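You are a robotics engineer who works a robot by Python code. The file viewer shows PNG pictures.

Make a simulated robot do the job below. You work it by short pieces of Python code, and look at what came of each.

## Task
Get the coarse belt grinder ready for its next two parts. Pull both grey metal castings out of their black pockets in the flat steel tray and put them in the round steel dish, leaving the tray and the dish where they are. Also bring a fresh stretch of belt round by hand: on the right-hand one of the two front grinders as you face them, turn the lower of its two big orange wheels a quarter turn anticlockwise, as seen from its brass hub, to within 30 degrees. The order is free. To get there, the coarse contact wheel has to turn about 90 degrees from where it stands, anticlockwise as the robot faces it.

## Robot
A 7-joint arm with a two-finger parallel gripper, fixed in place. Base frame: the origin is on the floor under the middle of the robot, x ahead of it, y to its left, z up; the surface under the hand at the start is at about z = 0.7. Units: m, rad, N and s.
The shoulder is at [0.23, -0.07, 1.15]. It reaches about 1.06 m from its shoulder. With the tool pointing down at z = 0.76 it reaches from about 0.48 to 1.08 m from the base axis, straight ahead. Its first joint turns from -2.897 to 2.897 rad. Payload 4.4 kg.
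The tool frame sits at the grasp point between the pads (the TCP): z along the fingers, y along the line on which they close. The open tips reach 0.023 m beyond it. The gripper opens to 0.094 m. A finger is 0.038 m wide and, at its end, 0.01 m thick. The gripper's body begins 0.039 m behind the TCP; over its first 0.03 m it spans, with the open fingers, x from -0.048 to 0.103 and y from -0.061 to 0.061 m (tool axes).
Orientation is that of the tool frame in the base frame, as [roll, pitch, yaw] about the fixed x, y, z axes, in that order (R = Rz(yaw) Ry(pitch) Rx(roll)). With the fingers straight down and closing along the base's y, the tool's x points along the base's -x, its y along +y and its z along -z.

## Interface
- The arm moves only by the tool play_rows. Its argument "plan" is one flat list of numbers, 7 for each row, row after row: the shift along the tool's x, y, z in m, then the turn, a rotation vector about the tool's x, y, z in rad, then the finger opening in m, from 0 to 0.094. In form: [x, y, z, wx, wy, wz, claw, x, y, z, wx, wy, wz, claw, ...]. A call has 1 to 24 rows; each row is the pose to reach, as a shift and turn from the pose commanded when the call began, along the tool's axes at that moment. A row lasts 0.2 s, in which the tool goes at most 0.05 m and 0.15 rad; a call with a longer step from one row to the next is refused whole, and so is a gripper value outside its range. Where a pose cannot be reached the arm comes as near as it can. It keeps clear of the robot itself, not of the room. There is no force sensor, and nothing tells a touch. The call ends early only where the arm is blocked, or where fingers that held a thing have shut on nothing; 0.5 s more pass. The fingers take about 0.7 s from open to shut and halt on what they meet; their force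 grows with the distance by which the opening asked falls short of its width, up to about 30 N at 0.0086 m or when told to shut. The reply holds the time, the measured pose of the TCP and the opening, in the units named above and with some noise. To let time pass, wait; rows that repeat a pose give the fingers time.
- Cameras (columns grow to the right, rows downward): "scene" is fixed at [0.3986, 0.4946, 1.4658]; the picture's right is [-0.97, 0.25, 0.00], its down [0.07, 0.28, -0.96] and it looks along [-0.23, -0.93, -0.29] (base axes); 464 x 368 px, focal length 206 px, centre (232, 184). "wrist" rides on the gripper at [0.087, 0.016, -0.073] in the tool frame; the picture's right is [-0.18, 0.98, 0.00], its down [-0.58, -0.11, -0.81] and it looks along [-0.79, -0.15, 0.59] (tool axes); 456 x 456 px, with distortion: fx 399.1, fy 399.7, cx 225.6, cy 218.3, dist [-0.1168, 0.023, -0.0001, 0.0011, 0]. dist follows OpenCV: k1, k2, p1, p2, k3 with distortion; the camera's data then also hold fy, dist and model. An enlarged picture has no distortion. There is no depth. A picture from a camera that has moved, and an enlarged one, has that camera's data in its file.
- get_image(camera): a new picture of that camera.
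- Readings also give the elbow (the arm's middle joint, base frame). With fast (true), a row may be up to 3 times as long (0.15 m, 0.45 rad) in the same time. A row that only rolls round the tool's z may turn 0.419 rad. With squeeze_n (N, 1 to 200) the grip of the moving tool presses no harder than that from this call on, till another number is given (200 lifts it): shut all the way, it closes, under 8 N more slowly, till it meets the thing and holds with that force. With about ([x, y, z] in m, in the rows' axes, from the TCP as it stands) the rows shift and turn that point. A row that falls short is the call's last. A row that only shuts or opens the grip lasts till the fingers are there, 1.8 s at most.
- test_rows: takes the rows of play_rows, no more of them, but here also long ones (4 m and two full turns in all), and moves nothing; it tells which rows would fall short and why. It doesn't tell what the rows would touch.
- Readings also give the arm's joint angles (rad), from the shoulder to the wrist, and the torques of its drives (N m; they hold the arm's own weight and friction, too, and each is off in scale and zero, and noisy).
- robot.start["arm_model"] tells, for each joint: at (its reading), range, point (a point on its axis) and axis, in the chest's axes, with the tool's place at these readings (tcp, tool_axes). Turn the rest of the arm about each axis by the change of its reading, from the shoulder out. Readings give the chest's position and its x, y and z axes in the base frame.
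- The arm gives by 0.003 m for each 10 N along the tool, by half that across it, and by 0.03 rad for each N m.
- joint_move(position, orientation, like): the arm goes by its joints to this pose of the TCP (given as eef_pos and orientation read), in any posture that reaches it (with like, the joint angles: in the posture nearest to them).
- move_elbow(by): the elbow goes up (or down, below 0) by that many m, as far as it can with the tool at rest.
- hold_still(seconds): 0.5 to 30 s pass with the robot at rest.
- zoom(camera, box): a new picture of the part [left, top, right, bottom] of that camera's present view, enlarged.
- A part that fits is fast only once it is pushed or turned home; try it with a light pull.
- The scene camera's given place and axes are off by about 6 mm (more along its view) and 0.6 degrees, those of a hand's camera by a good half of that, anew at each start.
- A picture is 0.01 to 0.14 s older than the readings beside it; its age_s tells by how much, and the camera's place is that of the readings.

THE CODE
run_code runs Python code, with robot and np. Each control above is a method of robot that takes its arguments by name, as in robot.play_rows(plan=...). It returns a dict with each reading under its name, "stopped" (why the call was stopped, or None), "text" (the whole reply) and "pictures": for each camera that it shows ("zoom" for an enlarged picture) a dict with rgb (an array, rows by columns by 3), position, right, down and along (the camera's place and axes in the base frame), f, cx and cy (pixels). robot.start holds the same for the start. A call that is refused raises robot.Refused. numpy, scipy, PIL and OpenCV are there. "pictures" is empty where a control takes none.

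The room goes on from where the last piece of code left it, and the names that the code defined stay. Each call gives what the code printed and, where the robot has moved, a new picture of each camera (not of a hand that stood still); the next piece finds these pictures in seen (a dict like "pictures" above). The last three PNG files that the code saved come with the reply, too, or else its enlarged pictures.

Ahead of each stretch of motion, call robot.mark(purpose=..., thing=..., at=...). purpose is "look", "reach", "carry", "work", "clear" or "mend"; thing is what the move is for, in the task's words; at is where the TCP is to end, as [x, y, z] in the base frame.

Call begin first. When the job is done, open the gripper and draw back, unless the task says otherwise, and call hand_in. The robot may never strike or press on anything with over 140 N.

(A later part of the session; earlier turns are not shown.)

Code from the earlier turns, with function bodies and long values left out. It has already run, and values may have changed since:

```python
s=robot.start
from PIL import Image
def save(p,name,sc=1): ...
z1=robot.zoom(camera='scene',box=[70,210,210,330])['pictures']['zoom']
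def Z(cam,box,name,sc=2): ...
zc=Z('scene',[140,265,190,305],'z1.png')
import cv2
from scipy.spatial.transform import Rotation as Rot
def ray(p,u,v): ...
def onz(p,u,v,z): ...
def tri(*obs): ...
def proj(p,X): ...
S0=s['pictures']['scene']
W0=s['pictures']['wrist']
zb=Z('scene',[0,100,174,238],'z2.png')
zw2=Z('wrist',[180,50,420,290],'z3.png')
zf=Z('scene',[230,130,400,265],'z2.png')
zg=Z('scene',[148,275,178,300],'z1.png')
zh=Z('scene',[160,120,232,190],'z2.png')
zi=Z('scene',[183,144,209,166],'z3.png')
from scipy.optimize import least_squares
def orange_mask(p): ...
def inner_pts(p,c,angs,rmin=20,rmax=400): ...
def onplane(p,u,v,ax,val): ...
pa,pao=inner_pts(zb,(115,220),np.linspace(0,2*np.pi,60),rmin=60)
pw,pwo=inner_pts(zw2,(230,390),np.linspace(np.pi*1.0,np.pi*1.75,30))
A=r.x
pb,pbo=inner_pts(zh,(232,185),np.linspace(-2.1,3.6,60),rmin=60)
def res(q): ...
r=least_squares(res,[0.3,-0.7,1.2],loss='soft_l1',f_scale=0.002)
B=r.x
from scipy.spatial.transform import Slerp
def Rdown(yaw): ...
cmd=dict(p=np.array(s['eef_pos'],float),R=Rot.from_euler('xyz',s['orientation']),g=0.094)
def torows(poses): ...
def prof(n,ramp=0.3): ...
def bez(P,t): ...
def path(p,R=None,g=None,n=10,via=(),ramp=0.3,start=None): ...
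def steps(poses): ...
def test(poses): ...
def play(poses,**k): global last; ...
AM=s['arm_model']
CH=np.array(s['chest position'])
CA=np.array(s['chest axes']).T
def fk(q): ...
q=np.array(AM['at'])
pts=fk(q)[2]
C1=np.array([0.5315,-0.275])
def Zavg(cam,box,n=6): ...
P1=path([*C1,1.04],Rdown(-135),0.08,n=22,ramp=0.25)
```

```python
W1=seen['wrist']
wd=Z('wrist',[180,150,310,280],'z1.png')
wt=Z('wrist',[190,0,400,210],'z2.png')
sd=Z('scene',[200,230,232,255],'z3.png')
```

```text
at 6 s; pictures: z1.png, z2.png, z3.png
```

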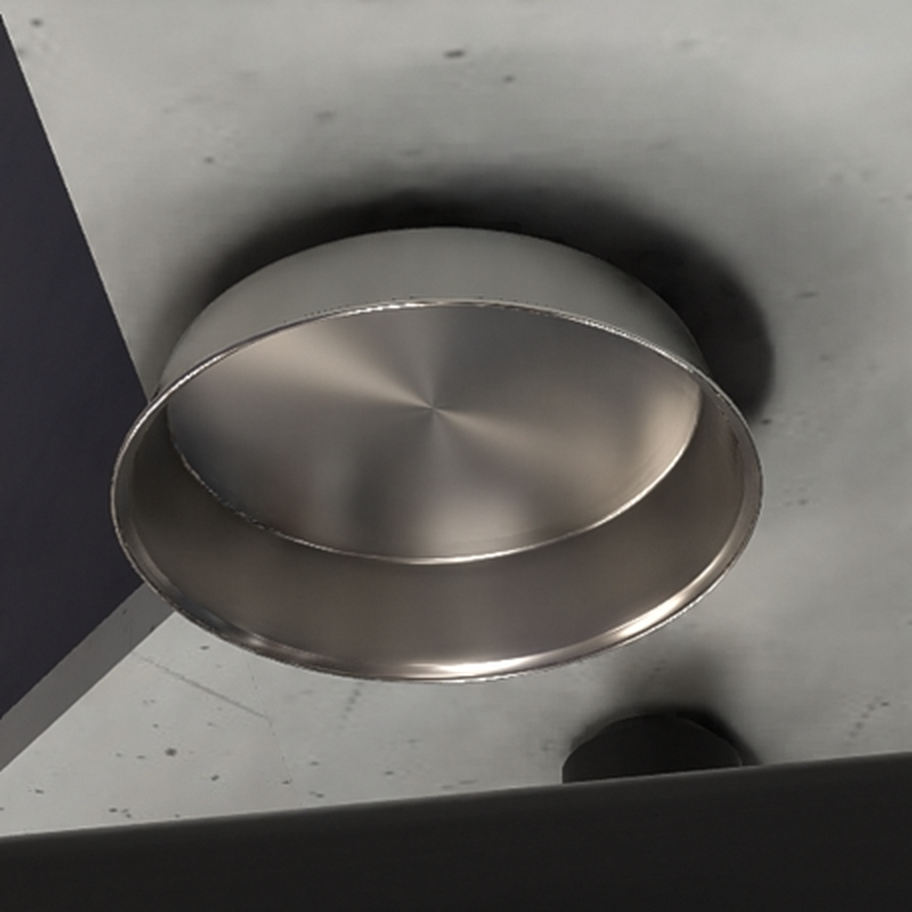

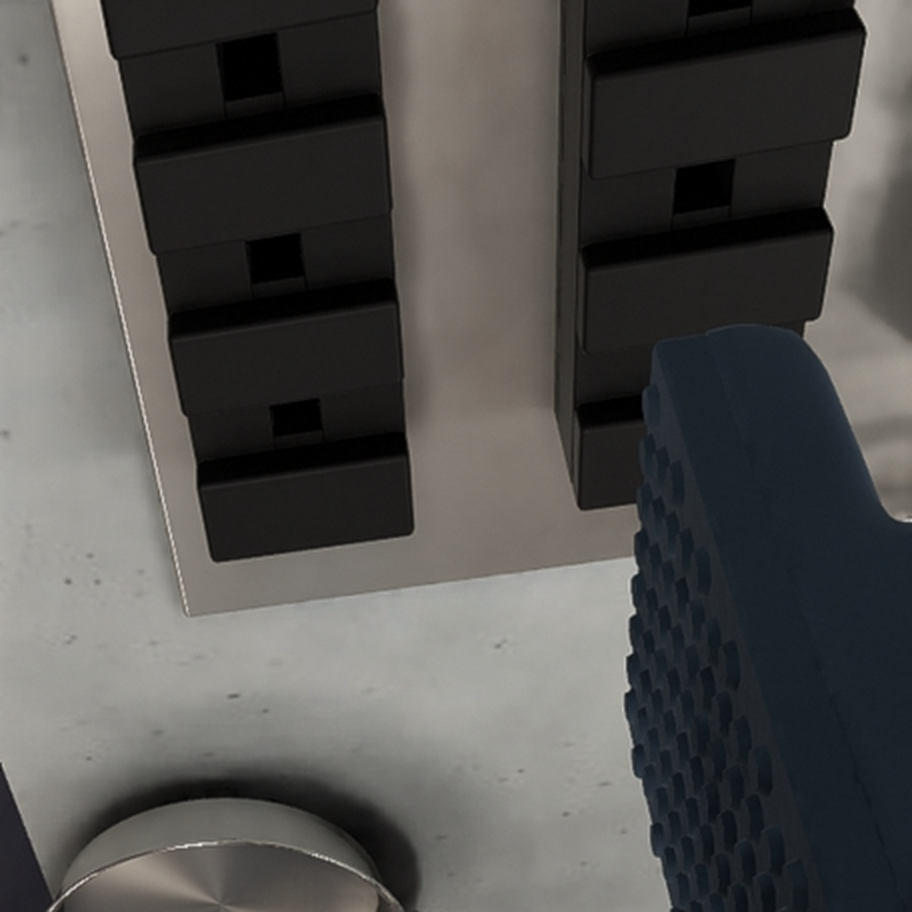

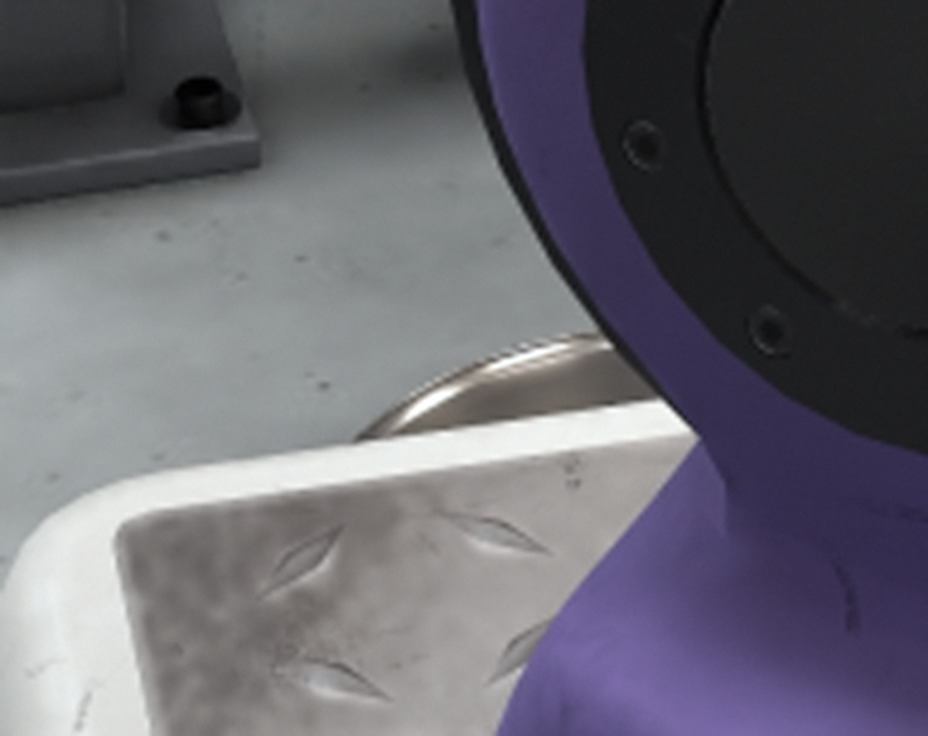

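```python
def fitcirc(P):
    P=np.array(P);Am=np.c_[2*P,np.ones(len(P))];x=np.linalg.lstsq(Am,(P**2).sum(1),rcond=None)[0]
    r=np.sqrt(x[2]+x[0]**2+x[1]**2);return x[:2].round(4),round(r,4),np.std(np.linalg.norm(P-x[:2],axis=1)).round(4)
rim=[(111,500),(160,392),(280,325),(440,298),(600,320),(720,388),(763,485),(715,590),(600,655),(440,683),(280,660),(160,595)]
for z in (0.70,0.705,0.71,0.715): print('floor',z,onz(wd,435/2,407/2,z))
for z in (0.73,0.735,0.74,0.745,0.75): print('rim',z,fitcirc([onz(wd,u/2,v/2,z)[:2] for u,v in rim]))
print('holes',tri((wt,250/2,67/2),(zc,633/2,292/2)),tri((wt,275/2,258/2),(zc,760/2,181/2)),tri((wt,296/2,417/2),(zc,881/2,77/2)))
print('block corner',tri((wt,214/2,561/2),(z1,810/2,341/2)),tri((wt,413/2,533/2),(z1,764/2,318/2)))
print('table corner',onz(W1,200,236,0.705),'dark thing',onz(wd,650/2,760/2,0.705))
```

```text
floor 0.7 [ 0.17598607 -0.55113092  0.7       ]
floor 0.705 [ 0.18113636 -0.54716686  0.705     ]
floor 0.71 [ 0.18628665 -0.54320281  0.71      ]
floor 0.715 [ 0.19143694 -0.53923875  0.715     ]
rim 0.73 (array([ 0.1755, -0.5513]), np.float64(0.0775), np.float64(0.0004))
rim 0.735 (array([ 0.1811, -0.547 ]), np.float64(0.0765), np.float64(0.0004))
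rim 0.74 (array([ 0.1867, -0.5427]), np.float64(0.0754), np.float64(0.0004))
rim 0.745 (array([ 0.1922, -0.5385]), np.float64(0.0744), np.float64(0.0004))
rim 0.75 (array([ 0.1978, -0.5342]), np.float64(0.0734), np.float64(0.0004))
holes (array([ 0.4679, -0.3405,  0.7502]), [0.002, 0.002]) (array([ 0.4359, -0.3726,  0.7505]), [0.0022, 0.0022]) (array([ 0.4031, -0.4054,  0.7501]), [0.0026, 0.0026])
block corner (array([ 0.358 , -0.4119,  0.7582]), [0.0022, 0.0022]) (array([ 0.3943, -0.4537,  0.7553]), [0.0033, 0.0033])
table corner [ 0.06856746 -0.53366406  0.705     ] dark thing [ 0.08236575 -0.69769192  0.705     ]
at 6 s; pictures: none, as the robot has not moved
```

```python
D=np.array([0.183,-0.546])
play(path([*C1,0.835],None,0.05,n=8));
wc=Z('wrist',[110,0,350,240],'z1.png')
sc2=Z('scene',[135,250,195,305],'z2.png')
```

```text
time_s: 7.6
eef_pos: [0.5279, -0.2733, 0.8319]
orientation: [3.142, -0.004, 0.788]
opening: 0.0508
joint angles: [0.565, 0.852, -0.038, 2.436, -0.215, -0.154, 1.976]
joint torques: [-0.46, -25.61, -1.13, -0.25, -0.06, 0.21, 0.14]
elbow: [0.5493, -0.2725, 1.4229]
joints allow a turn about the tool's z of: [2.793, -6.283]
chest position: [0.2326, -0.0014, 1.1504]
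chest axes: [[1.0, -0.0001, -0.0013], [0.0001, 1.0, 0.0008], [0.0013, -0.0008, 1.0]]
err [-0.0036  0.0017 -0.0031] [ 0.0031 -0.0025  0.0026] stopped None
at 8 s; pictures: scene, wrist, z1.png, z2.png
```

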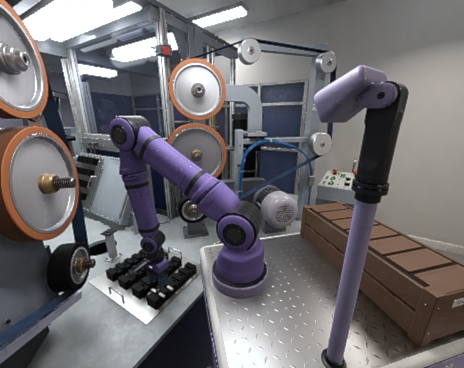

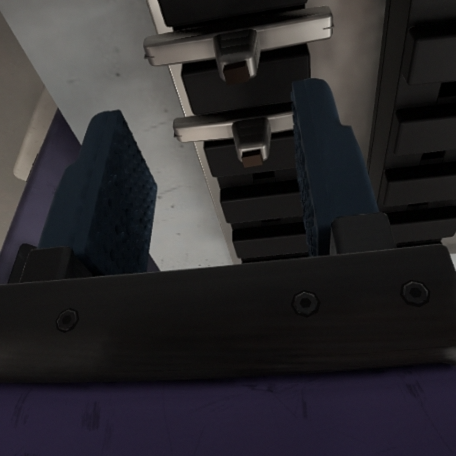

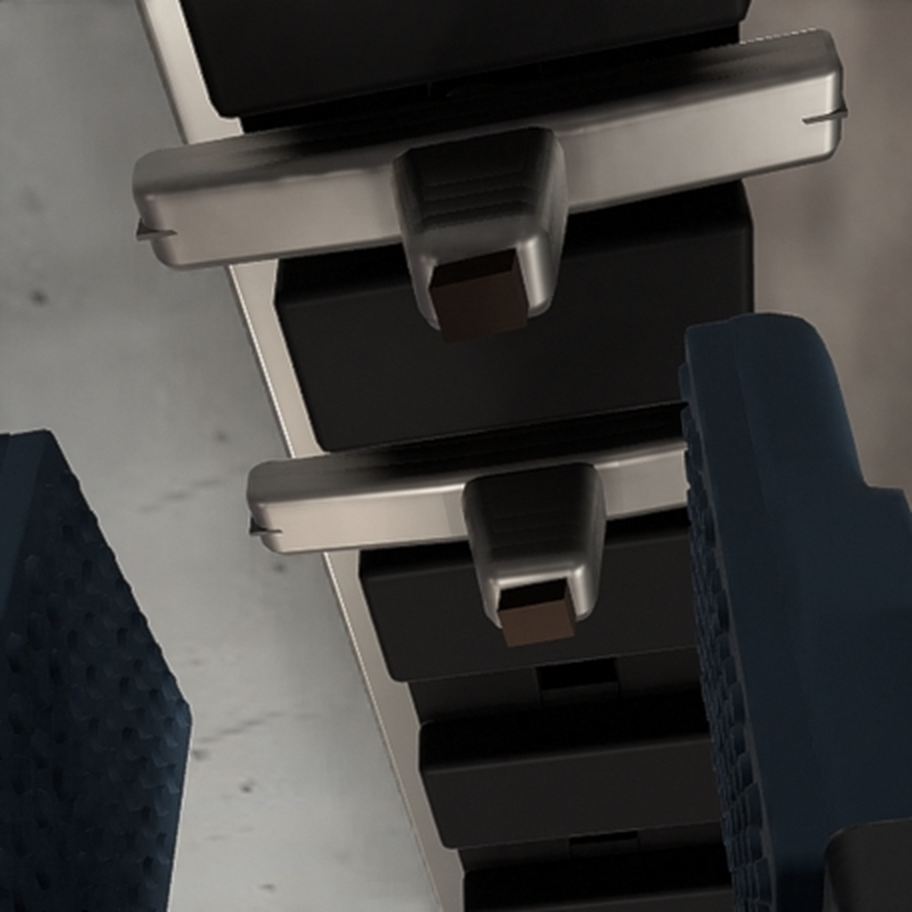

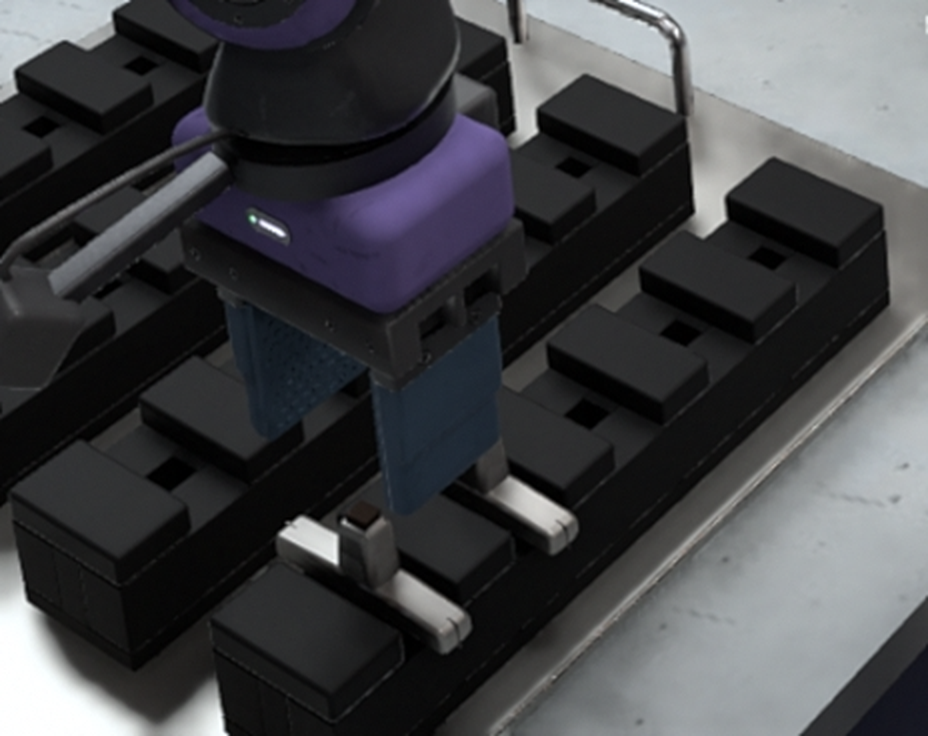

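```python
print('stub1',tri((wc,482/2,308/2),(zg,302/2,392/2)))
print('stub2',tri((wc,539/2,622/2),(zg,547/2,187/2)))
print('bar1 ends',tri((wc,175/2,233/2),(zg,491/2,624/2)),tri((wc,805/2,120/2),(zg,150/2,421/2)))
print('bar2 end',tri((wc,281/2,531/2),(zg,728/2,408/2)))
print('block',tri((wc,278/2,303/2),(zg,628/2,452/2)),tri((wc,325/2,450/2),(zg,628/2,445/2)))
for z in (0.783,0.787,0.79): print(onz(wc,482/2,308/2,z),onz(wc,539/2,622/2,z))
for i in range(3):
    r=robot.get_image(camera='wrist');print(r.get('eef_pos'),r['pictures']['wrist']['position'])
print(wc['position'],r['text'])
```

```text
stub1 (array([ 0.5328, -0.2746,  0.7828]), [0.0021, 0.0021])
stub2 (array([ 0.5004, -0.3076,  0.7814]), [0.003, 0.003])
bar1 ends (array([ 0.5077, -0.251 ,  0.7578]), [0.0021, 0.0021]) (array([ 0.5581, -0.2962,  0.7637]), [0.002, 0.002])
bar2 end (array([ 0.4756, -0.2832,  0.7575]), [0.0028, 0.0028])
block (array([ 0.4954, -0.2723,  0.7541]), [0.0113, 0.0113]) (array([ 0.4901, -0.2813,  0.7562]), [0.0025, 0.0025])
[ 0.53476841 -0.27284379  0.783     ] [ 0.50435856 -0.30327095  0.783     ]
[ 0.53689342 -0.27123061  0.787     ] [ 0.50747573 -0.30066505  0.787     ]
[ 0.53848718 -0.27002073  0.79      ] [ 0.50981361 -0.29871062  0.79      ]
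None [ 0.5999 -0.2234  0.9056]
None [ 0.5999 -0.2234  0.9056]
None [ 0.5999 -0.2234  0.9056]
[ 0.5999 -0.2234  0.9056] taken
at 8 s; pictures: none, as the robot has not moved
```

```python
def tool(r=None):
    r=r or last; return np.array(r['eef_pos']),Rot.from_euler('xyz',r['orientation'])
p,R=tool()
for sy in(-1,1):
    for sx in (1,-1): print(sx,sy,proj(wc,p+R.apply([sx*0.017,sy*0.0254,0.023]))*2, proj(sc2,p+R.apply([sx*0.017,sy*0.0254,0.023]))*2)
for uv in[(52,431),(686,328),(190,712)]:
    print(R.inv().apply(onz(wc,uv[0]/2,uv[1]/2,p[2]-0.023)-p))
print(R.inv().apply(onz(wc,482/2,308/2,0.782)-p),R.inv().apply(onz(wc,539/2,622/2,0.782)-p))
print(tri((wc,686/2,328/2),(sc2,266/2,438/2)))
```

```text
1 -1 [[100.87311612 427.54322906]] [[378.77868083 520.43666233]]
-1 -1 [[225.99186528 699.59996319]] [[465.04192899 449.01041202]]
1 1 [[731.19058538 328.73090401]] [[268.05319185 456.71175927]]
-1 1 [[739.70072186 635.05960727]] [[355.39047341 389.24187197]]
[ 0.01734092 -0.02950777  0.02308157]
[0.01764455 0.02200164 0.0230618 ]
[-0.01809372 -0.02953423  0.02293984]
[0.00430725 0.0044757  0.04991581] [-0.03906144  0.00437513  0.04974237]
(array([ 0.5583, -0.2733,  0.8183]), [0.0024, 0.0024])
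at 8 s; pictures: none, as the robot has not moved
```

```python
def overlay(pic,segs,name,sc=2):
    im=cv2.resize(np.asarray(pic['rgb']).astype(np.uint8),None,fx=sc,fy=sc,interpolation=cv2.INTER_CUBIC)
    im=(255*(im/255.)**0.6).astype(np.uint8)
    for S in segs:
        P=(proj(pic,np.array(S))*sc).round().astype(np.int32)
        cv2.polylines(im,[P],False,(0,255,0),1,cv2.LINE_AA)
    Image.fromarray(im).save(name)
def fingers(p,R,g):
    return [[p+R.apply([x,sy*g/2,z]) for x,z in[(0.019,-0.025),(0.019,0.023),(-0.019,0.023),(-0.019,-0.025)]] for sy in(-1,1)]
def shifted(pic,d):
    q=dict(pic);q['position']=np.array(pic['position'])+d;return q
dW=np.array([0,0.0037,0]); dS=np.array(S0['down'])*0.005+np.array(S0['right'])*0.001
wcs=shifted(wc,R.apply(dW))
overlay(wcs,fingers(p,R,0.0508),'z1.png');overlay(shifted(sc2,dS),fingers(p,R,0.0508),'z2.png')
zgs=shifted(zg,dS)
print('stub1',tri((wcs,482/2,308/2),(zgs,302/2,392/2)))
print('stub2',tri((wcs,539/2,622/2),(zgs,547/2,187/2)))
print('bar1 ends',tri((wcs,175/2,233/2),(zgs,491/2,624/2)),tri((wcs,805/2,120/2),(zgs,150/2,421/2)))
```

```text
stub1 (array([ 0.5322, -0.2794,  0.774 ]), [0.0005, 0.0005])
stub2 (array([ 0.4995, -0.3123,  0.7742]), [0.0006, 0.0006])
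bar1 ends (array([ 0.5068, -0.2542,  0.7499]), [0.0007, 0.0007]) (array([ 0.5584, -0.3038,  0.7519]), [0.0008, 0.0008])
at 8 s; pictures: z1.png, z2.png
```

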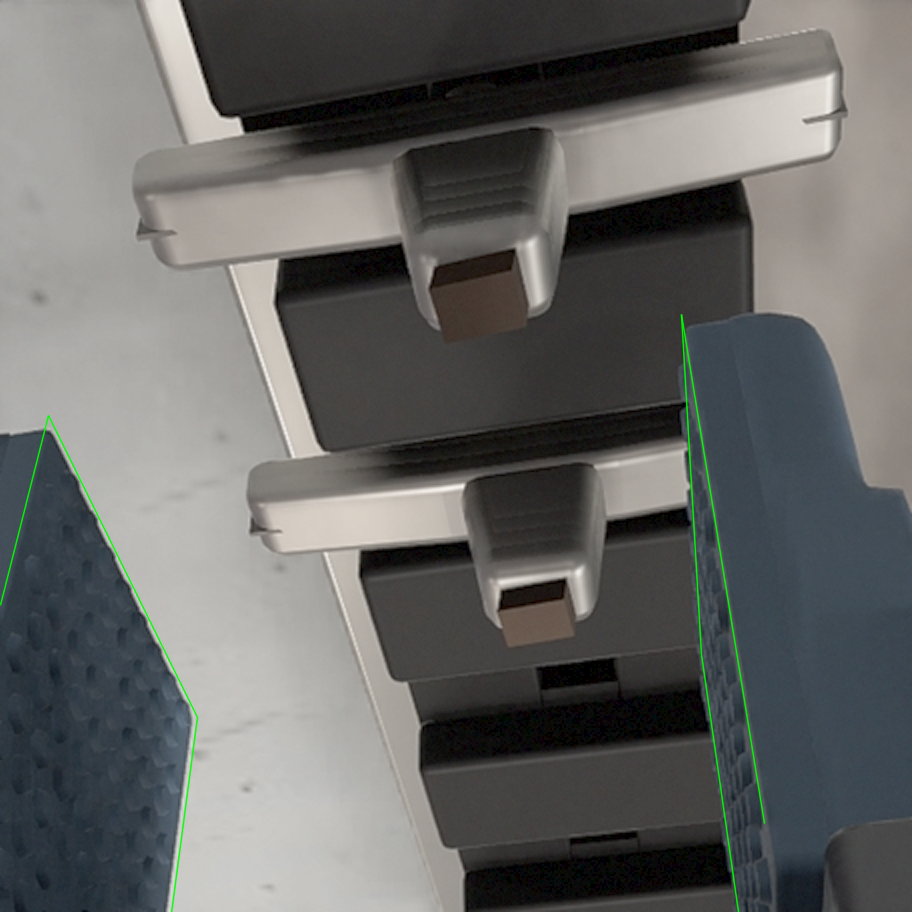

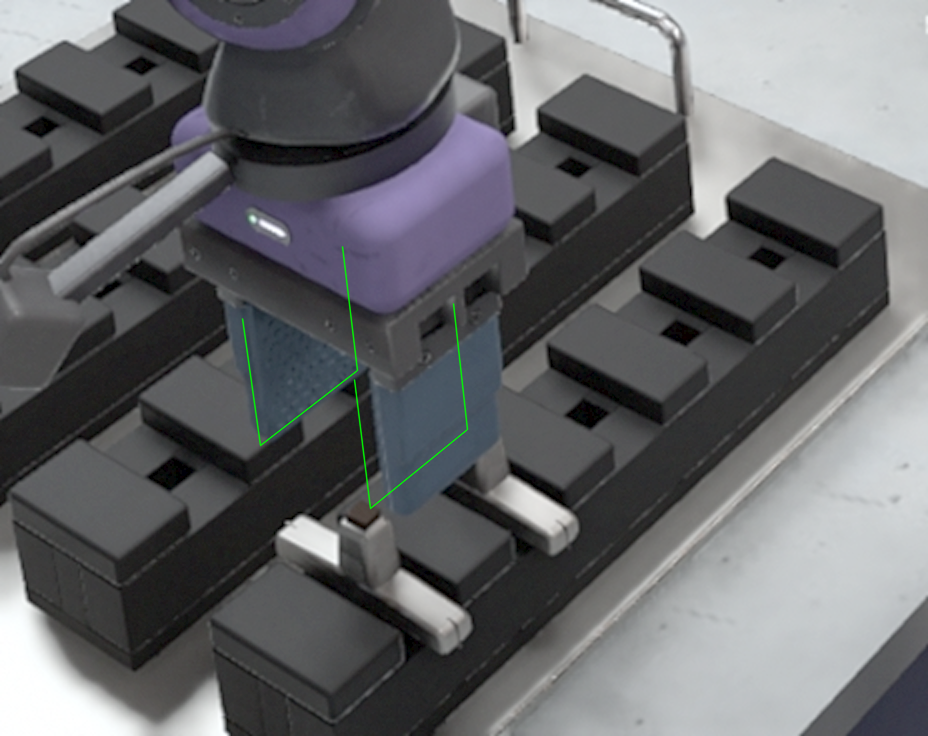

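```python
C1=np.array([0.5322,-0.2794]);C2=np.array([0.4995,-0.3123])
cmd['p']=np.array(last['eef_pos'])
robot.mark(purpose='reach',thing='first grey metal casting',at=[*C1,0.778])
play(path([*C1,0.7785],None,0.034,n=5,via=[[*C1,0.81]]));
wc2=Z('wrist',[110,0,350,240],'z1.png')
sc3=Z('scene',[140,265,185,302],'z2.png')
```

```text
time_s: 9.1
eef_pos: [0.5343, -0.281, 0.7817]
orientation: [-3.139, 0.001, 0.786]
opening: 0.0331
joint angles: [0.557, 0.984, -0.047, 2.361, -0.192, -0.204, 1.958]
joint torques: [-0.38, -26.59, -1.67, 0.04, 0.05, 0.07, 0.13]
elbow: [0.5766, -0.2897, 1.3741]
joints allow a turn about the tool's z of: [3.142, -6.283]
chest position: [0.2326, -0.0014, 1.1504]
chest axes: [[1.0, 0.0, -0.0013], [0.0, 1.0, 0.0008], [0.0013, -0.0008, 1.0]]
err [ 0.0021 -0.0016  0.0032] [0.0011 0.0025 0.0006] stopped None
at 9 s; pictures: scene, wrist, z1.png, z2.png
```

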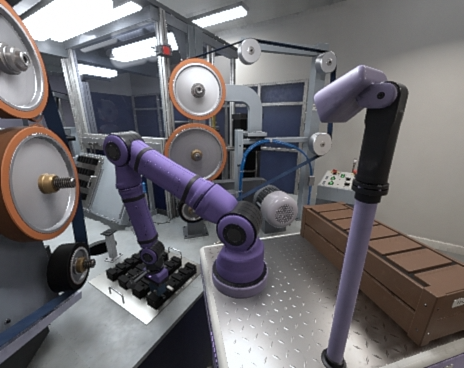

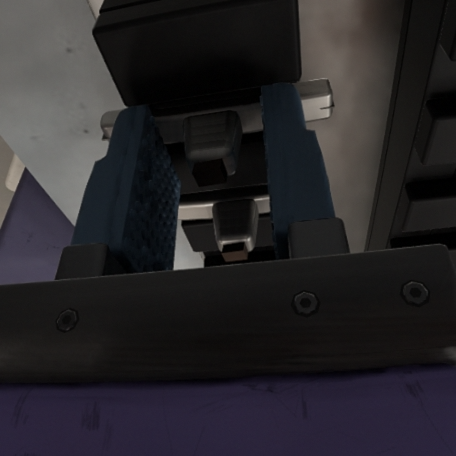

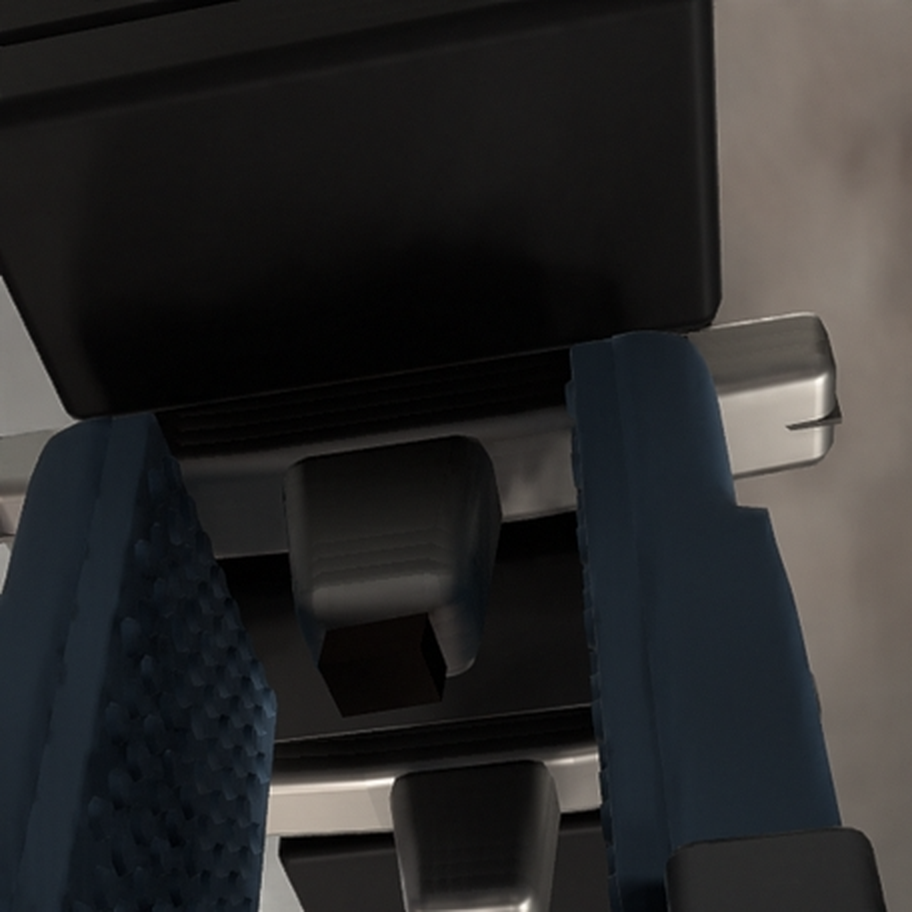

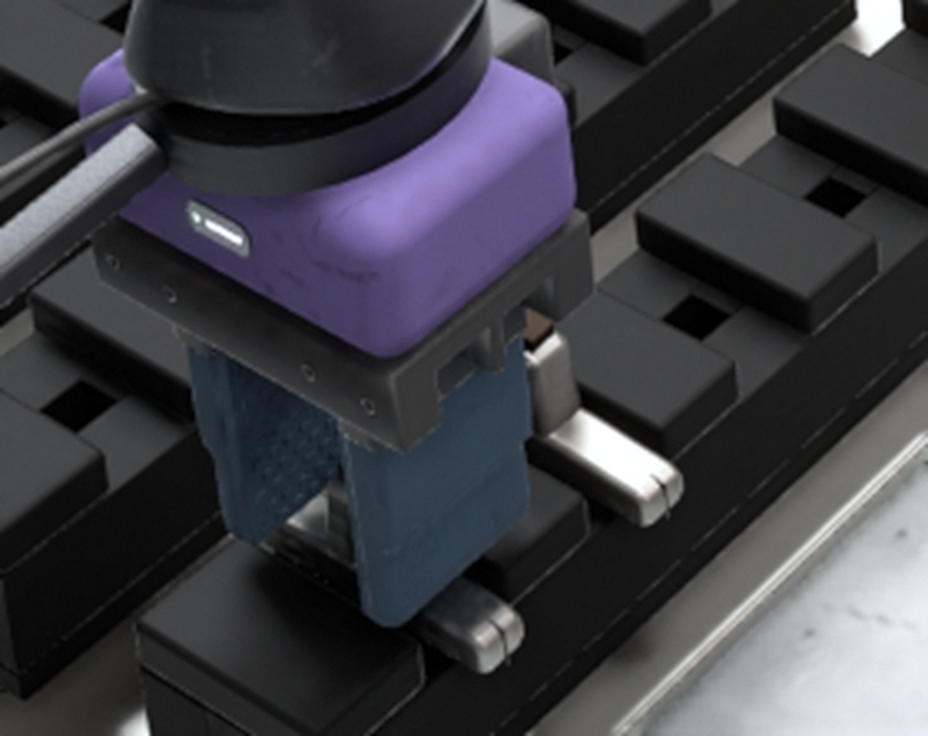

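```python
def camtool(pic):
    # tool pose from the wrist picture's camera data
    Rc=np.stack([pic['right'],pic['down'],pic['along']],1)
    Rt=Rot.from_matrix(Rc@RC0.T); return np.array(pic['position'])-Rt.apply(TC0),Rt
R0=Rot.from_euler('xyz',s['orientation']);RC0=R0.as_matrix().T@np.stack([W0['right'],W0['down'],W0['along']],1);TC0=R0.inv().apply(W0['position']-np.array(s['eef_pos']))
print(TC0,camtool(wc)[0],camtool(wc2)[0],camtool(seen['wrist'])[0])
def Wc(pic): return shifted(pic,camtool(pic)[1].apply(dW))
p,R=camtool(wc2)
for a,b,c in [((442,343),(342,717),None),((528,327),(443,701),None),((514,249),(425,612),None),((805,120),(786,427),(150,421))]:
    X,e=tri((Wc(wc),a[0]/2,a[1]/2),(Wc(wc2),b[0]/2,b[1]/2));print(X,e,R.inv().apply(X-p).round(4))
X,e=tri((Wc(wc2),385/2,682/2),(zgs,302/2,392/2));print(X,e,R.inv().apply(X-p).round(4))
overlay(Wc(wc2),fingers(p,R,0.0331),'z1.png');overlay(shifted(sc3,dS),fingers(p,R,0.0331),'z2.png')
```

```text
[ 0.08825388  0.01700278 -0.07327823] [ 0.52553885 -0.27351929  0.83207439] [ 0.53185993 -0.27892401  0.78136778] [ 0.53185993 -0.27892401  0.78136778]
[ 0.5262 -0.2782  0.7729] [0.0003, 0.0003] [-0.0035 -0.0045  0.0085]
[ 0.5327 -0.2845  0.7727] [0.0004, 0.0004] [-0.0033  0.0046  0.0087]
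[ 0.5369 -0.2797  0.7683] [0.0004, 0.0004] [0.0031 0.0042 0.013 ]
[ 0.5575 -0.3051  0.7472] [0.0004, 0.0004] [-0.0002  0.0368  0.034 ]
[ 0.5322 -0.2789  0.774 ] [0.0008, 0.0008] [0.0003 0.0003 0.0074]
at 9 s; pictures: z1.png, z2.png
```

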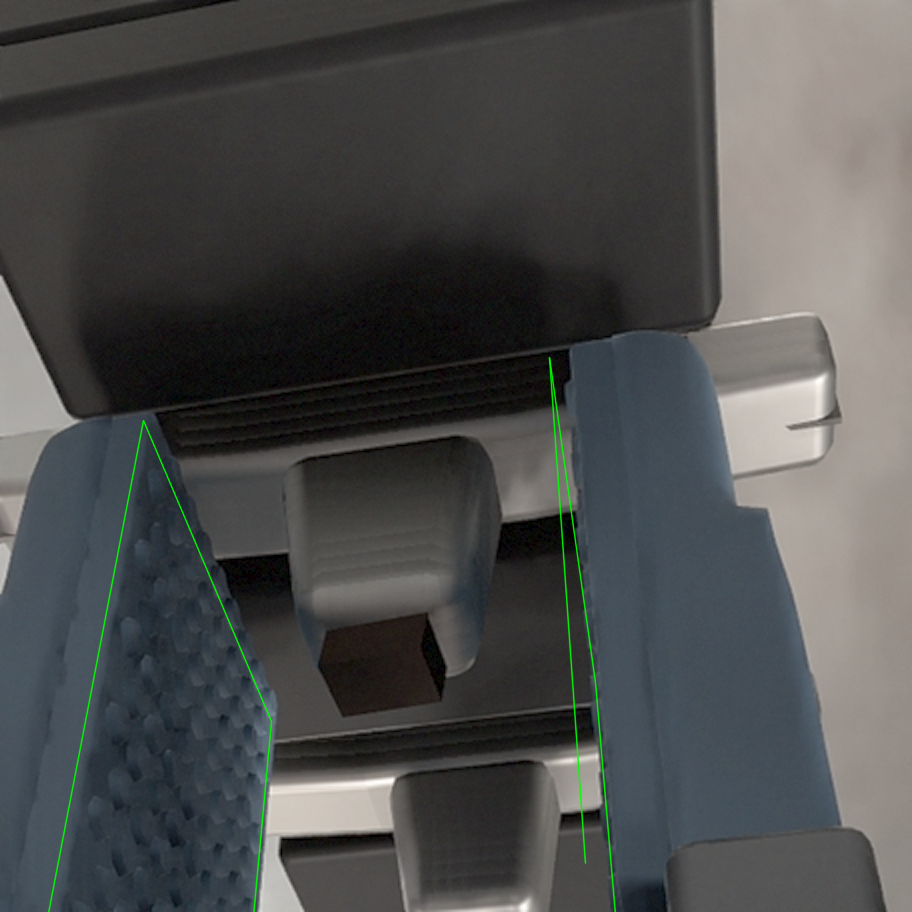

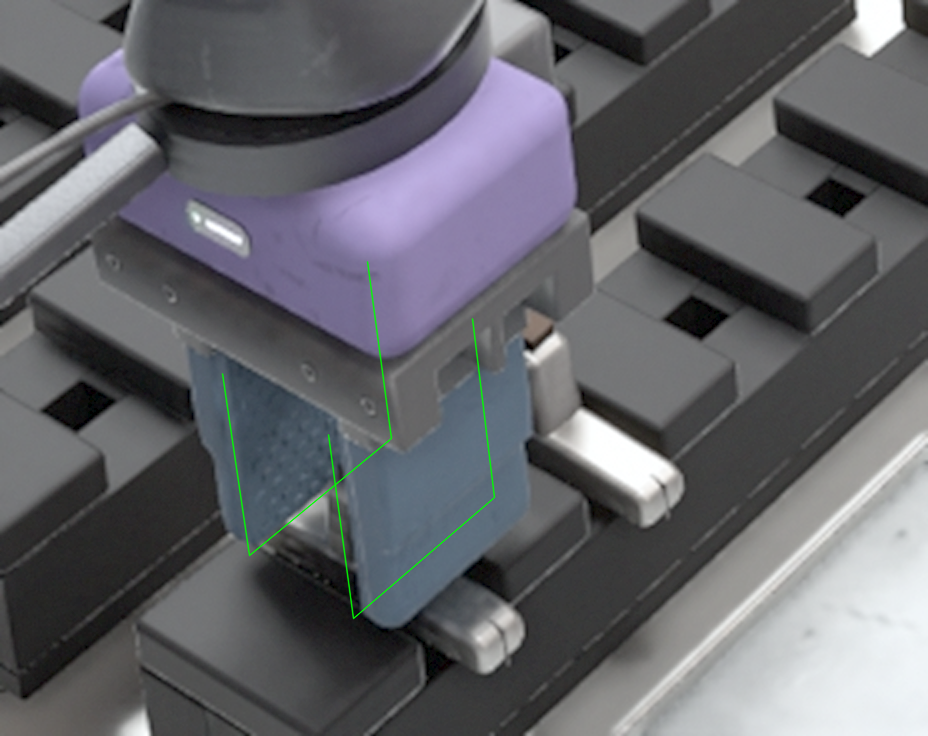

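```python
cmd['p']=np.array([0.5335,-0.2800,0.7815])
G1=cmd['p']+[0,0,-0.005]
play([(cmd['p']+[0,0,-0.003],cmd['R'],0.030),(G1,cmd['R'],0.026),(G1,cmd['R'],0.0)]);
if 0.008<last['opening']<0.024:
    robot.mark(purpose='work',thing='pull first grey metal casting out of its pocket',at=list(G1+[0,0,0.07]))
    play(path(G1+[0,0,0.07],None,0.0,n=7,ramp=0.4));
wc3=Z('wrist',[60,0,380,320],'z1.png')
sc4=Z('scene',[130,255,190,303],'z2.png')
```

```text
time_s: 10.2
eef_pos: [0.5344, -0.2811, 0.7783]
orientation: [3.142, 0.0, 0.786]
opening: 0.0187
joint angles: [0.559, 0.995, -0.049, 2.36, -0.19, -0.22, 1.955]
joint torques: [0.33, -25.35, -1.26, 1.62, -0.12, 0.44, 0.14]
elbow: [0.5806, -0.2903, 1.3691]
joints allow a turn about the tool's z of: [3.142, -6.283]
chest position: [0.2326, -0.0014, 1.1504]
chest axes: [[1.0, 0.0, -0.0013], [0.0, 1.0, 0.0008], [0.0013, -0.0008, 1.0]]
err [ 0.0009 -0.0011  0.0018] [0.0003 0.0003 0.0006] stopped None
time_s: 11.9
eef_pos: [0.5331, -0.2802, 0.8473]
orientation: [-3.139, 0.001, 0.787]
opening: 0.0182
joint angles: [0.585, 0.812, -0.024, 2.428, -0.182, -0.099, 1.934]
joint torques: [-0.02, -25.33, -0.75, -1.14, -0.12, 0.16, 0.08]
elbow: [0.5358, -0.2705, 1.4416]
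joints allow a turn about the tool's z of: [2.793, -6.283]
chest position: [0.2326, -0.0014, 1.1504]
chest axes: [[1.0, 0.0, -0.0013], [0.0, 1.0, 0.0008], [0.0013, -0.0008, 1.0]]
err [-0.0004 -0.0002  0.0008] [0.0011 0.0025 0.0016] stopped None
at 12 s; pictures: scene, wrist, z1.png, z2.png
```

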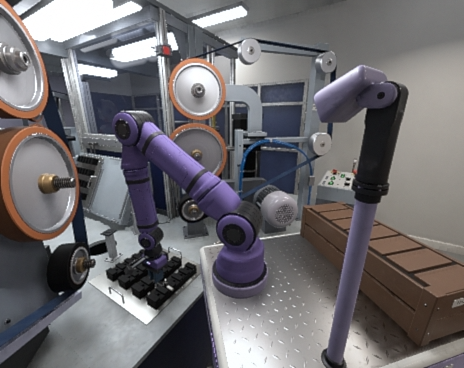

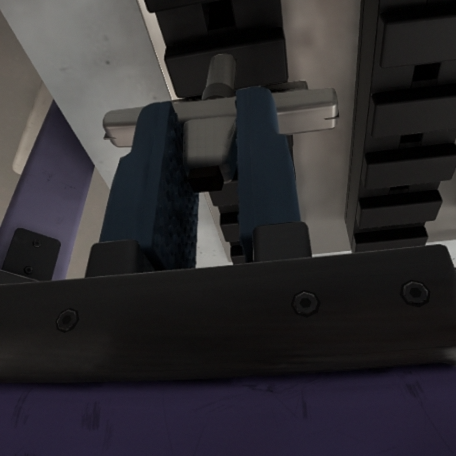

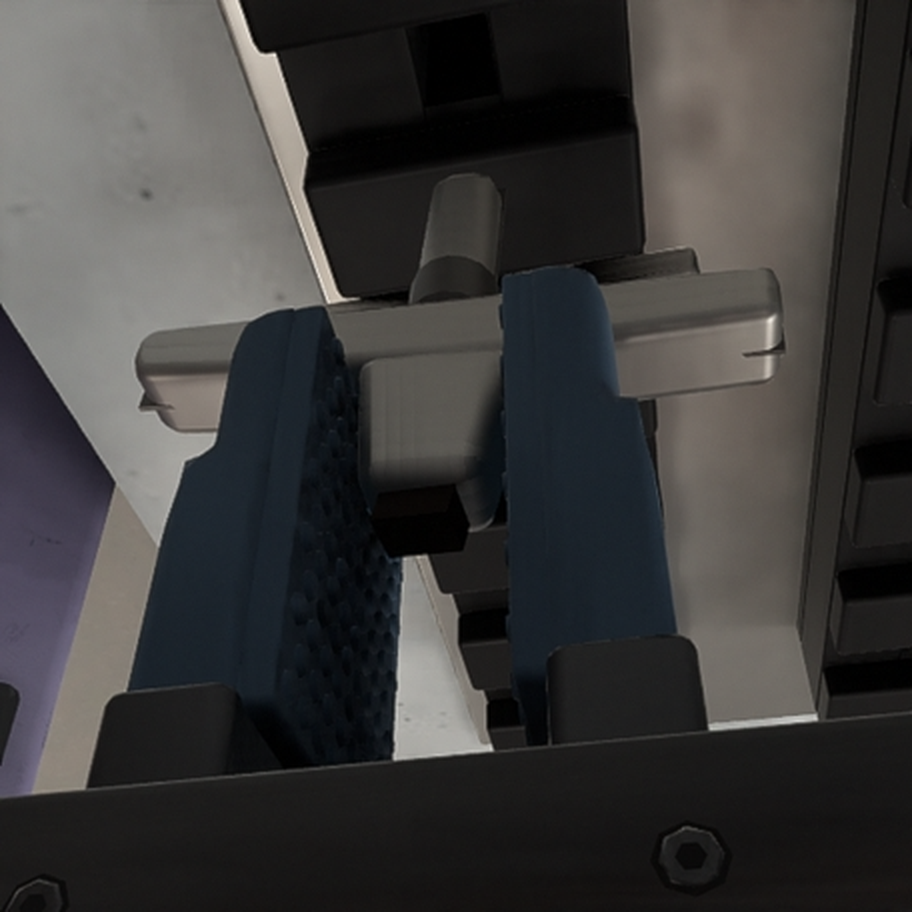

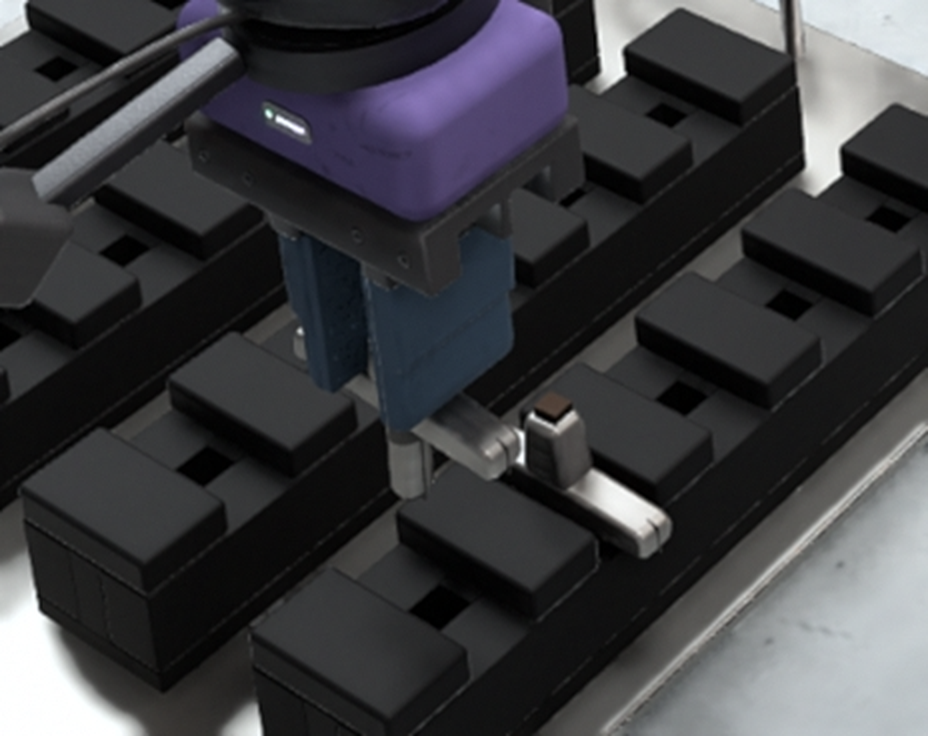

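```python
TC0=np.array([0.087,0.016,-0.073])
p,R=camtool(wc3);print(p,R.as_euler('xyz'))
print(TC0,tool()[1].inv().apply(wc3['position']-tool()[0]))
sc4s=shifted(sc4,dS)
for n,a,b in [('peg end',(467,195),(411,486)),('bar end',(172,406),(497,431))]:
    X,e=tri((Wc(wc3),a[0]/2,a[1]/2),(sc4s,b[0]/2,b[1]/2));print(n,X,e,R.inv().apply(X-p).round(4))
def intool(pic,u,v,ax,val):
    p,R=camtool(pic);o,d=ray(Wc(pic),u,v);o=R.inv().apply(o-p);d=R.inv().apply(d);return (o+d*(val-o[ax])/d[ax]).round(4)
for n,uv,x in [('peg near edge',(468,174),0.005),('peg l',(430,200),0),('peg r',(502,195),0),('bar L',(172,406),0),('bar R',(744,354),0),('bar bottom',(700,273),0.006),('top',(422,532),0)]: print(n,intool(wc3,uv[0]/2,uv[1]/2,0,x))
wds=Wc(wd)
for z in (0.70,0.703): print('floor',z,onz(wds,435/2,407/2,z))
for z in (0.725,0.73,0.735,0.74): 
    c,r_,_=fitcirc([onz(wds,u/2,v/2,z)[:2] for u,v in rim]);print(z,c,r_,[round(np.linalg.norm(onz(shifted(sd,dS),u/2,v/2,z)[:2]-c),4) for u,v in[(358,438),(470,365),(595,333)]])
print('table speck',tri((Wc(wt),233/2,695/2),(Wc(wd),454/2,53/2)))
print('tray corner',onz(Wc(wt),188/2,614/2,0.703))
```

```text
[ 0.53348242 -0.2803864   0.84566727] [-3.14052332e+00 -5.73517445e-04  7.82198469e-01]
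[ 0.087  0.016 -0.073] [ 0.08694645  0.01671244 -0.07153055]
peg end [ 0.5363 -0.2818  0.7803] [0.0014, 0.0014] [0.001  0.0031 0.0654]
bar end [ 0.5084 -0.2556  0.8155] [0.0019, 0.0019] [-0.0003 -0.0352  0.0302]
peg near edge [0.005  0.0038 0.0666]
peg l [ 0.     -0.0028  0.07  ]
peg r [0.     0.0078 0.0682]
bar L [ 0.     -0.0361  0.0328]
bar R [0.     0.0359 0.0273]
bar bottom [0.006  0.0319 0.0356]
top [ 0.     -0.0021  0.0057]
floor 0.7 [ 0.17860966 -0.55374131  0.7       ]
floor 0.703 [ 0.18169984 -0.55136288  0.703     ]
0.725 [ 0.1726 -0.5582] 0.0785 [np.float64(0.0926), np.float64(0.0928), np.float64(0.0898)]
0.73 [ 0.1782 -0.5539] 0.0775 [np.float64(0.087), np.float64(0.0879), np.float64(0.0859)]
0.735 [ 0.1837 -0.5496] 0.0765 [np.float64(0.0815), np.float64(0.083), np.float64(0.0821)]
0.74 [ 0.1893 -0.5454] 0.0754 [np.float64(0.0759), np.float64(0.0781), np.float64(0.0785)]
table speck (array([ 0.604 , -0.2263,  1.113 ]), [0.0, 0.0])
tray corner [ 0.30215366 -0.44802237  0.703     ]
at 12 s; pictures: none, as the robot has not moved
```

```python
def Rt(yaw,tilt,roll=0): return Rdown(yaw)*Rot.from_euler('y',-tilt,degrees=True)*Rot.from_euler('z',roll,degrees=True)
print(Rt(-96,35).as_matrix().round(2))
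P=path([0.27,-0.485,0.85],Rt(-114,13),0.0,n=12,via=[[0.525,-0.29,0.885],[0.40,-0.44,0.87]])
t=robot.test_rows(plan=torows(P))['text'];print(steps(P),t)
if 'every row is in reach' in t:
    robot.mark(purpose='carry',thing='first grey metal casting to the round steel dish',at=[0.19,-0.56,0.762])
    play(P)
    wd2=Z('wrist',[40,0,400,360],'z1.png')
```

```text
[[ 0.09  0.99 -0.06]
 [ 0.81 -0.1  -0.57]
 [-0.57  0.   -0.82]]
(np.float64(0.05140313982441722), 0.050967646967501605) every row is in reach
Traceback (most recent call last):
  File "code19", line 8, in <module>
    play(P)
    ~~~~^^^
  File "code7", line 32, in play
    last=robot.play_rows(plan=torows(poses),**k)
Refused: row 8 steps farther than a row can; nothing moved
at 12 s; pictures: scene, wrist
```

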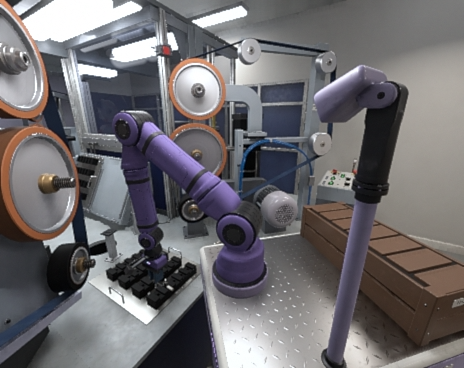

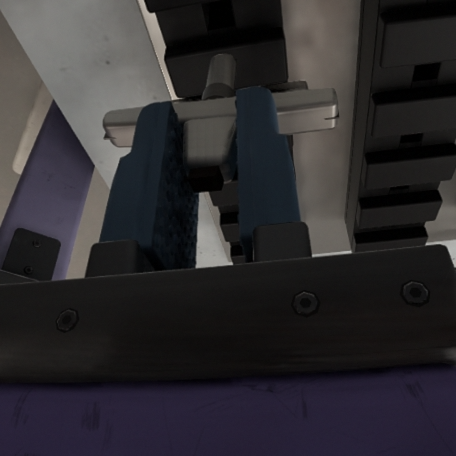

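```python
P=path([0.27,-0.485,0.85],Rt(-114,13),0.0,n=14,via=[[0.525,-0.29,0.885],[0.40,-0.44,0.87]])
play(P)
wd2=Z('wrist',[40,0,400,360],'z1.png')
```

```text
time_s: 15.1
eef_pos: [0.2695, -0.4866, 0.8508]
orientation: [-3.14, 0.225, 1.15]
opening: 0.0182
joint angles: [0.991, 0.897, -0.475, 2.391, -0.691, -0.34, 1.403]
joint torques: [0.06, -26.49, -5.67, -1.19, 0.13, 0.12, 0.14]
elbow: [0.4257, -0.4066, 1.4125]
joints allow a turn about the tool's z of: [4.189, -5.411]
chest position: [0.2323, -0.0019, 1.1505]
chest axes: [[1.0, -0.0001, -0.001], [0.0001, 1.0, 0.0012], [0.001, -0.0012, 1.0]]
err [-0.0005 -0.0016  0.0008] [ 0.0024  0.0006 -0.0023] stopped None
at 15 s; pictures: scene, wrist, z1.png
```

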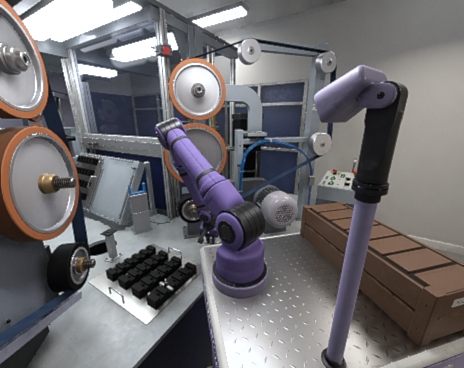

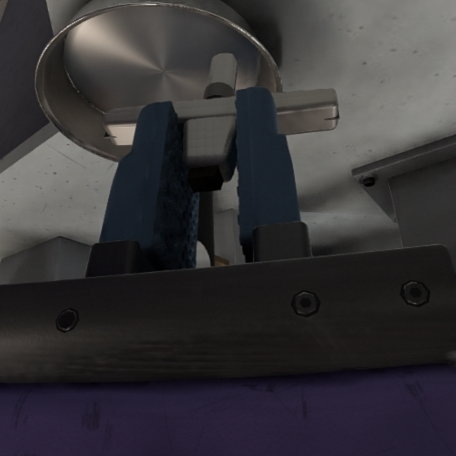

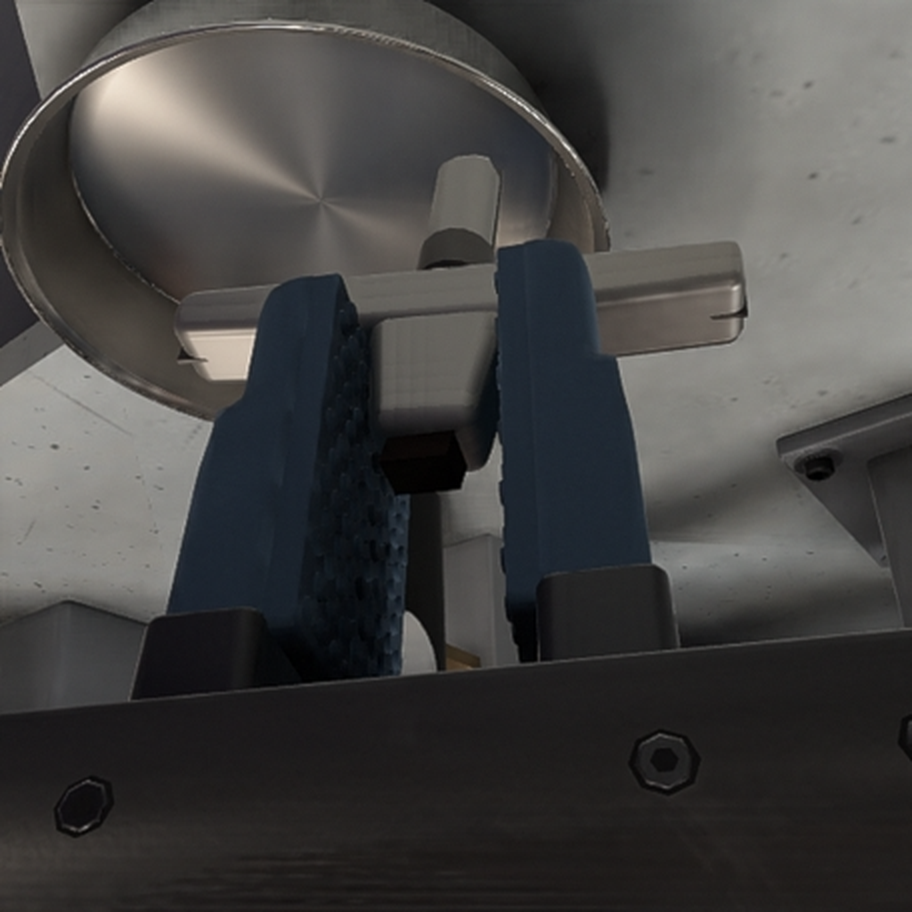

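```python
wds=Wc(wd);wd2s=Wc(wd2)
print('centre',tri((wds,435/2,407/2),(wd2s,321/2,202/2)))
for z in(0.698,0.70,0.703,0.706): print(onz(wd2s,321/2,202/2,z),onz(wds,435/2,407/2,z))
rim2=[(0,180),(45,98),(140,42),(280,18),(420,45),(520,95),(585,165),(610,240),(210,421),(120,385),(45,322),(8,262)]
for z in (0.725,0.73,0.735,0.74): print(z,fitcirc([onz(wd2s,u/2,v/2,z)[:2] for u,v in rim2]),fitcirc([onz(wds,u/2,v/2,z)[:2] for u,v in rim]))
print('floor',fitcirc([onz(wd2s,u/2,v/2,0.703)[:2] for u,v in [(72,130),(78,190),(110,248),(170,298),(555,200),(548,235)]]))
print('post base',tri((wd2s,778/2,437/2),(shifted(sd,dS),260/2,165/2)))
print('motor base',onz(wd2s,68/2,601/2,0.70),onz(shifted(zf,dS),190/2,566/2,0.70),onz(shifted(zf,dS),306/2,551/2,0.70))
```

```text
centre (array([ 0.196 , -0.5411,  0.7173]), [0.0008, 0.0008])
[ 0.1817467  -0.55663024  0.698     ] [ 0.17654955 -0.55532693  0.698     ]
[ 0.18320343 -0.55512346  0.7       ] [ 0.17860966 -0.55374131  0.7       ]
[ 0.18538853 -0.55286329  0.703     ] [ 0.18169984 -0.55136288  0.703     ]
[ 0.18757363 -0.55060312  0.706     ] [ 0.18479001 -0.54898445  0.706     ]
0.725 (array([ 0.1786, -0.5602]), np.float64(0.0819), np.float64(0.0005)) (array([ 0.1726, -0.5582]), np.float64(0.0785), np.float64(0.0004))
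0.73 (array([ 0.1829, -0.5557]), np.float64(0.0796), np.float64(0.0005)) (array([ 0.1782, -0.5539]), np.float64(0.0775), np.float64(0.0004))
0.735 (array([ 0.1872, -0.5513]), np.float64(0.0772), np.float64(0.0005)) (array([ 0.1837, -0.5496]), np.float64(0.0765), np.float64(0.0004))
0.74 (array([ 0.1915, -0.5469]), np.float64(0.0749), np.float64(0.0005)) (array([ 0.1893, -0.5454]), np.float64(0.0754), np.float64(0.0004))
floor (array([ 0.1848, -0.5542]), np.float64(0.0657), np.float64(0.0002))
post base (array([ 0.2366, -0.8104,  0.6787]), [0.0013, 0.0013])
motor base [-0.14157386 -0.69682389  0.7       ] [-0.14444681 -0.7026522   0.7       ] [-0.30901124 -0.70048193  0.7       ]
at 15 s; pictures: none, as the robot has not moved
```

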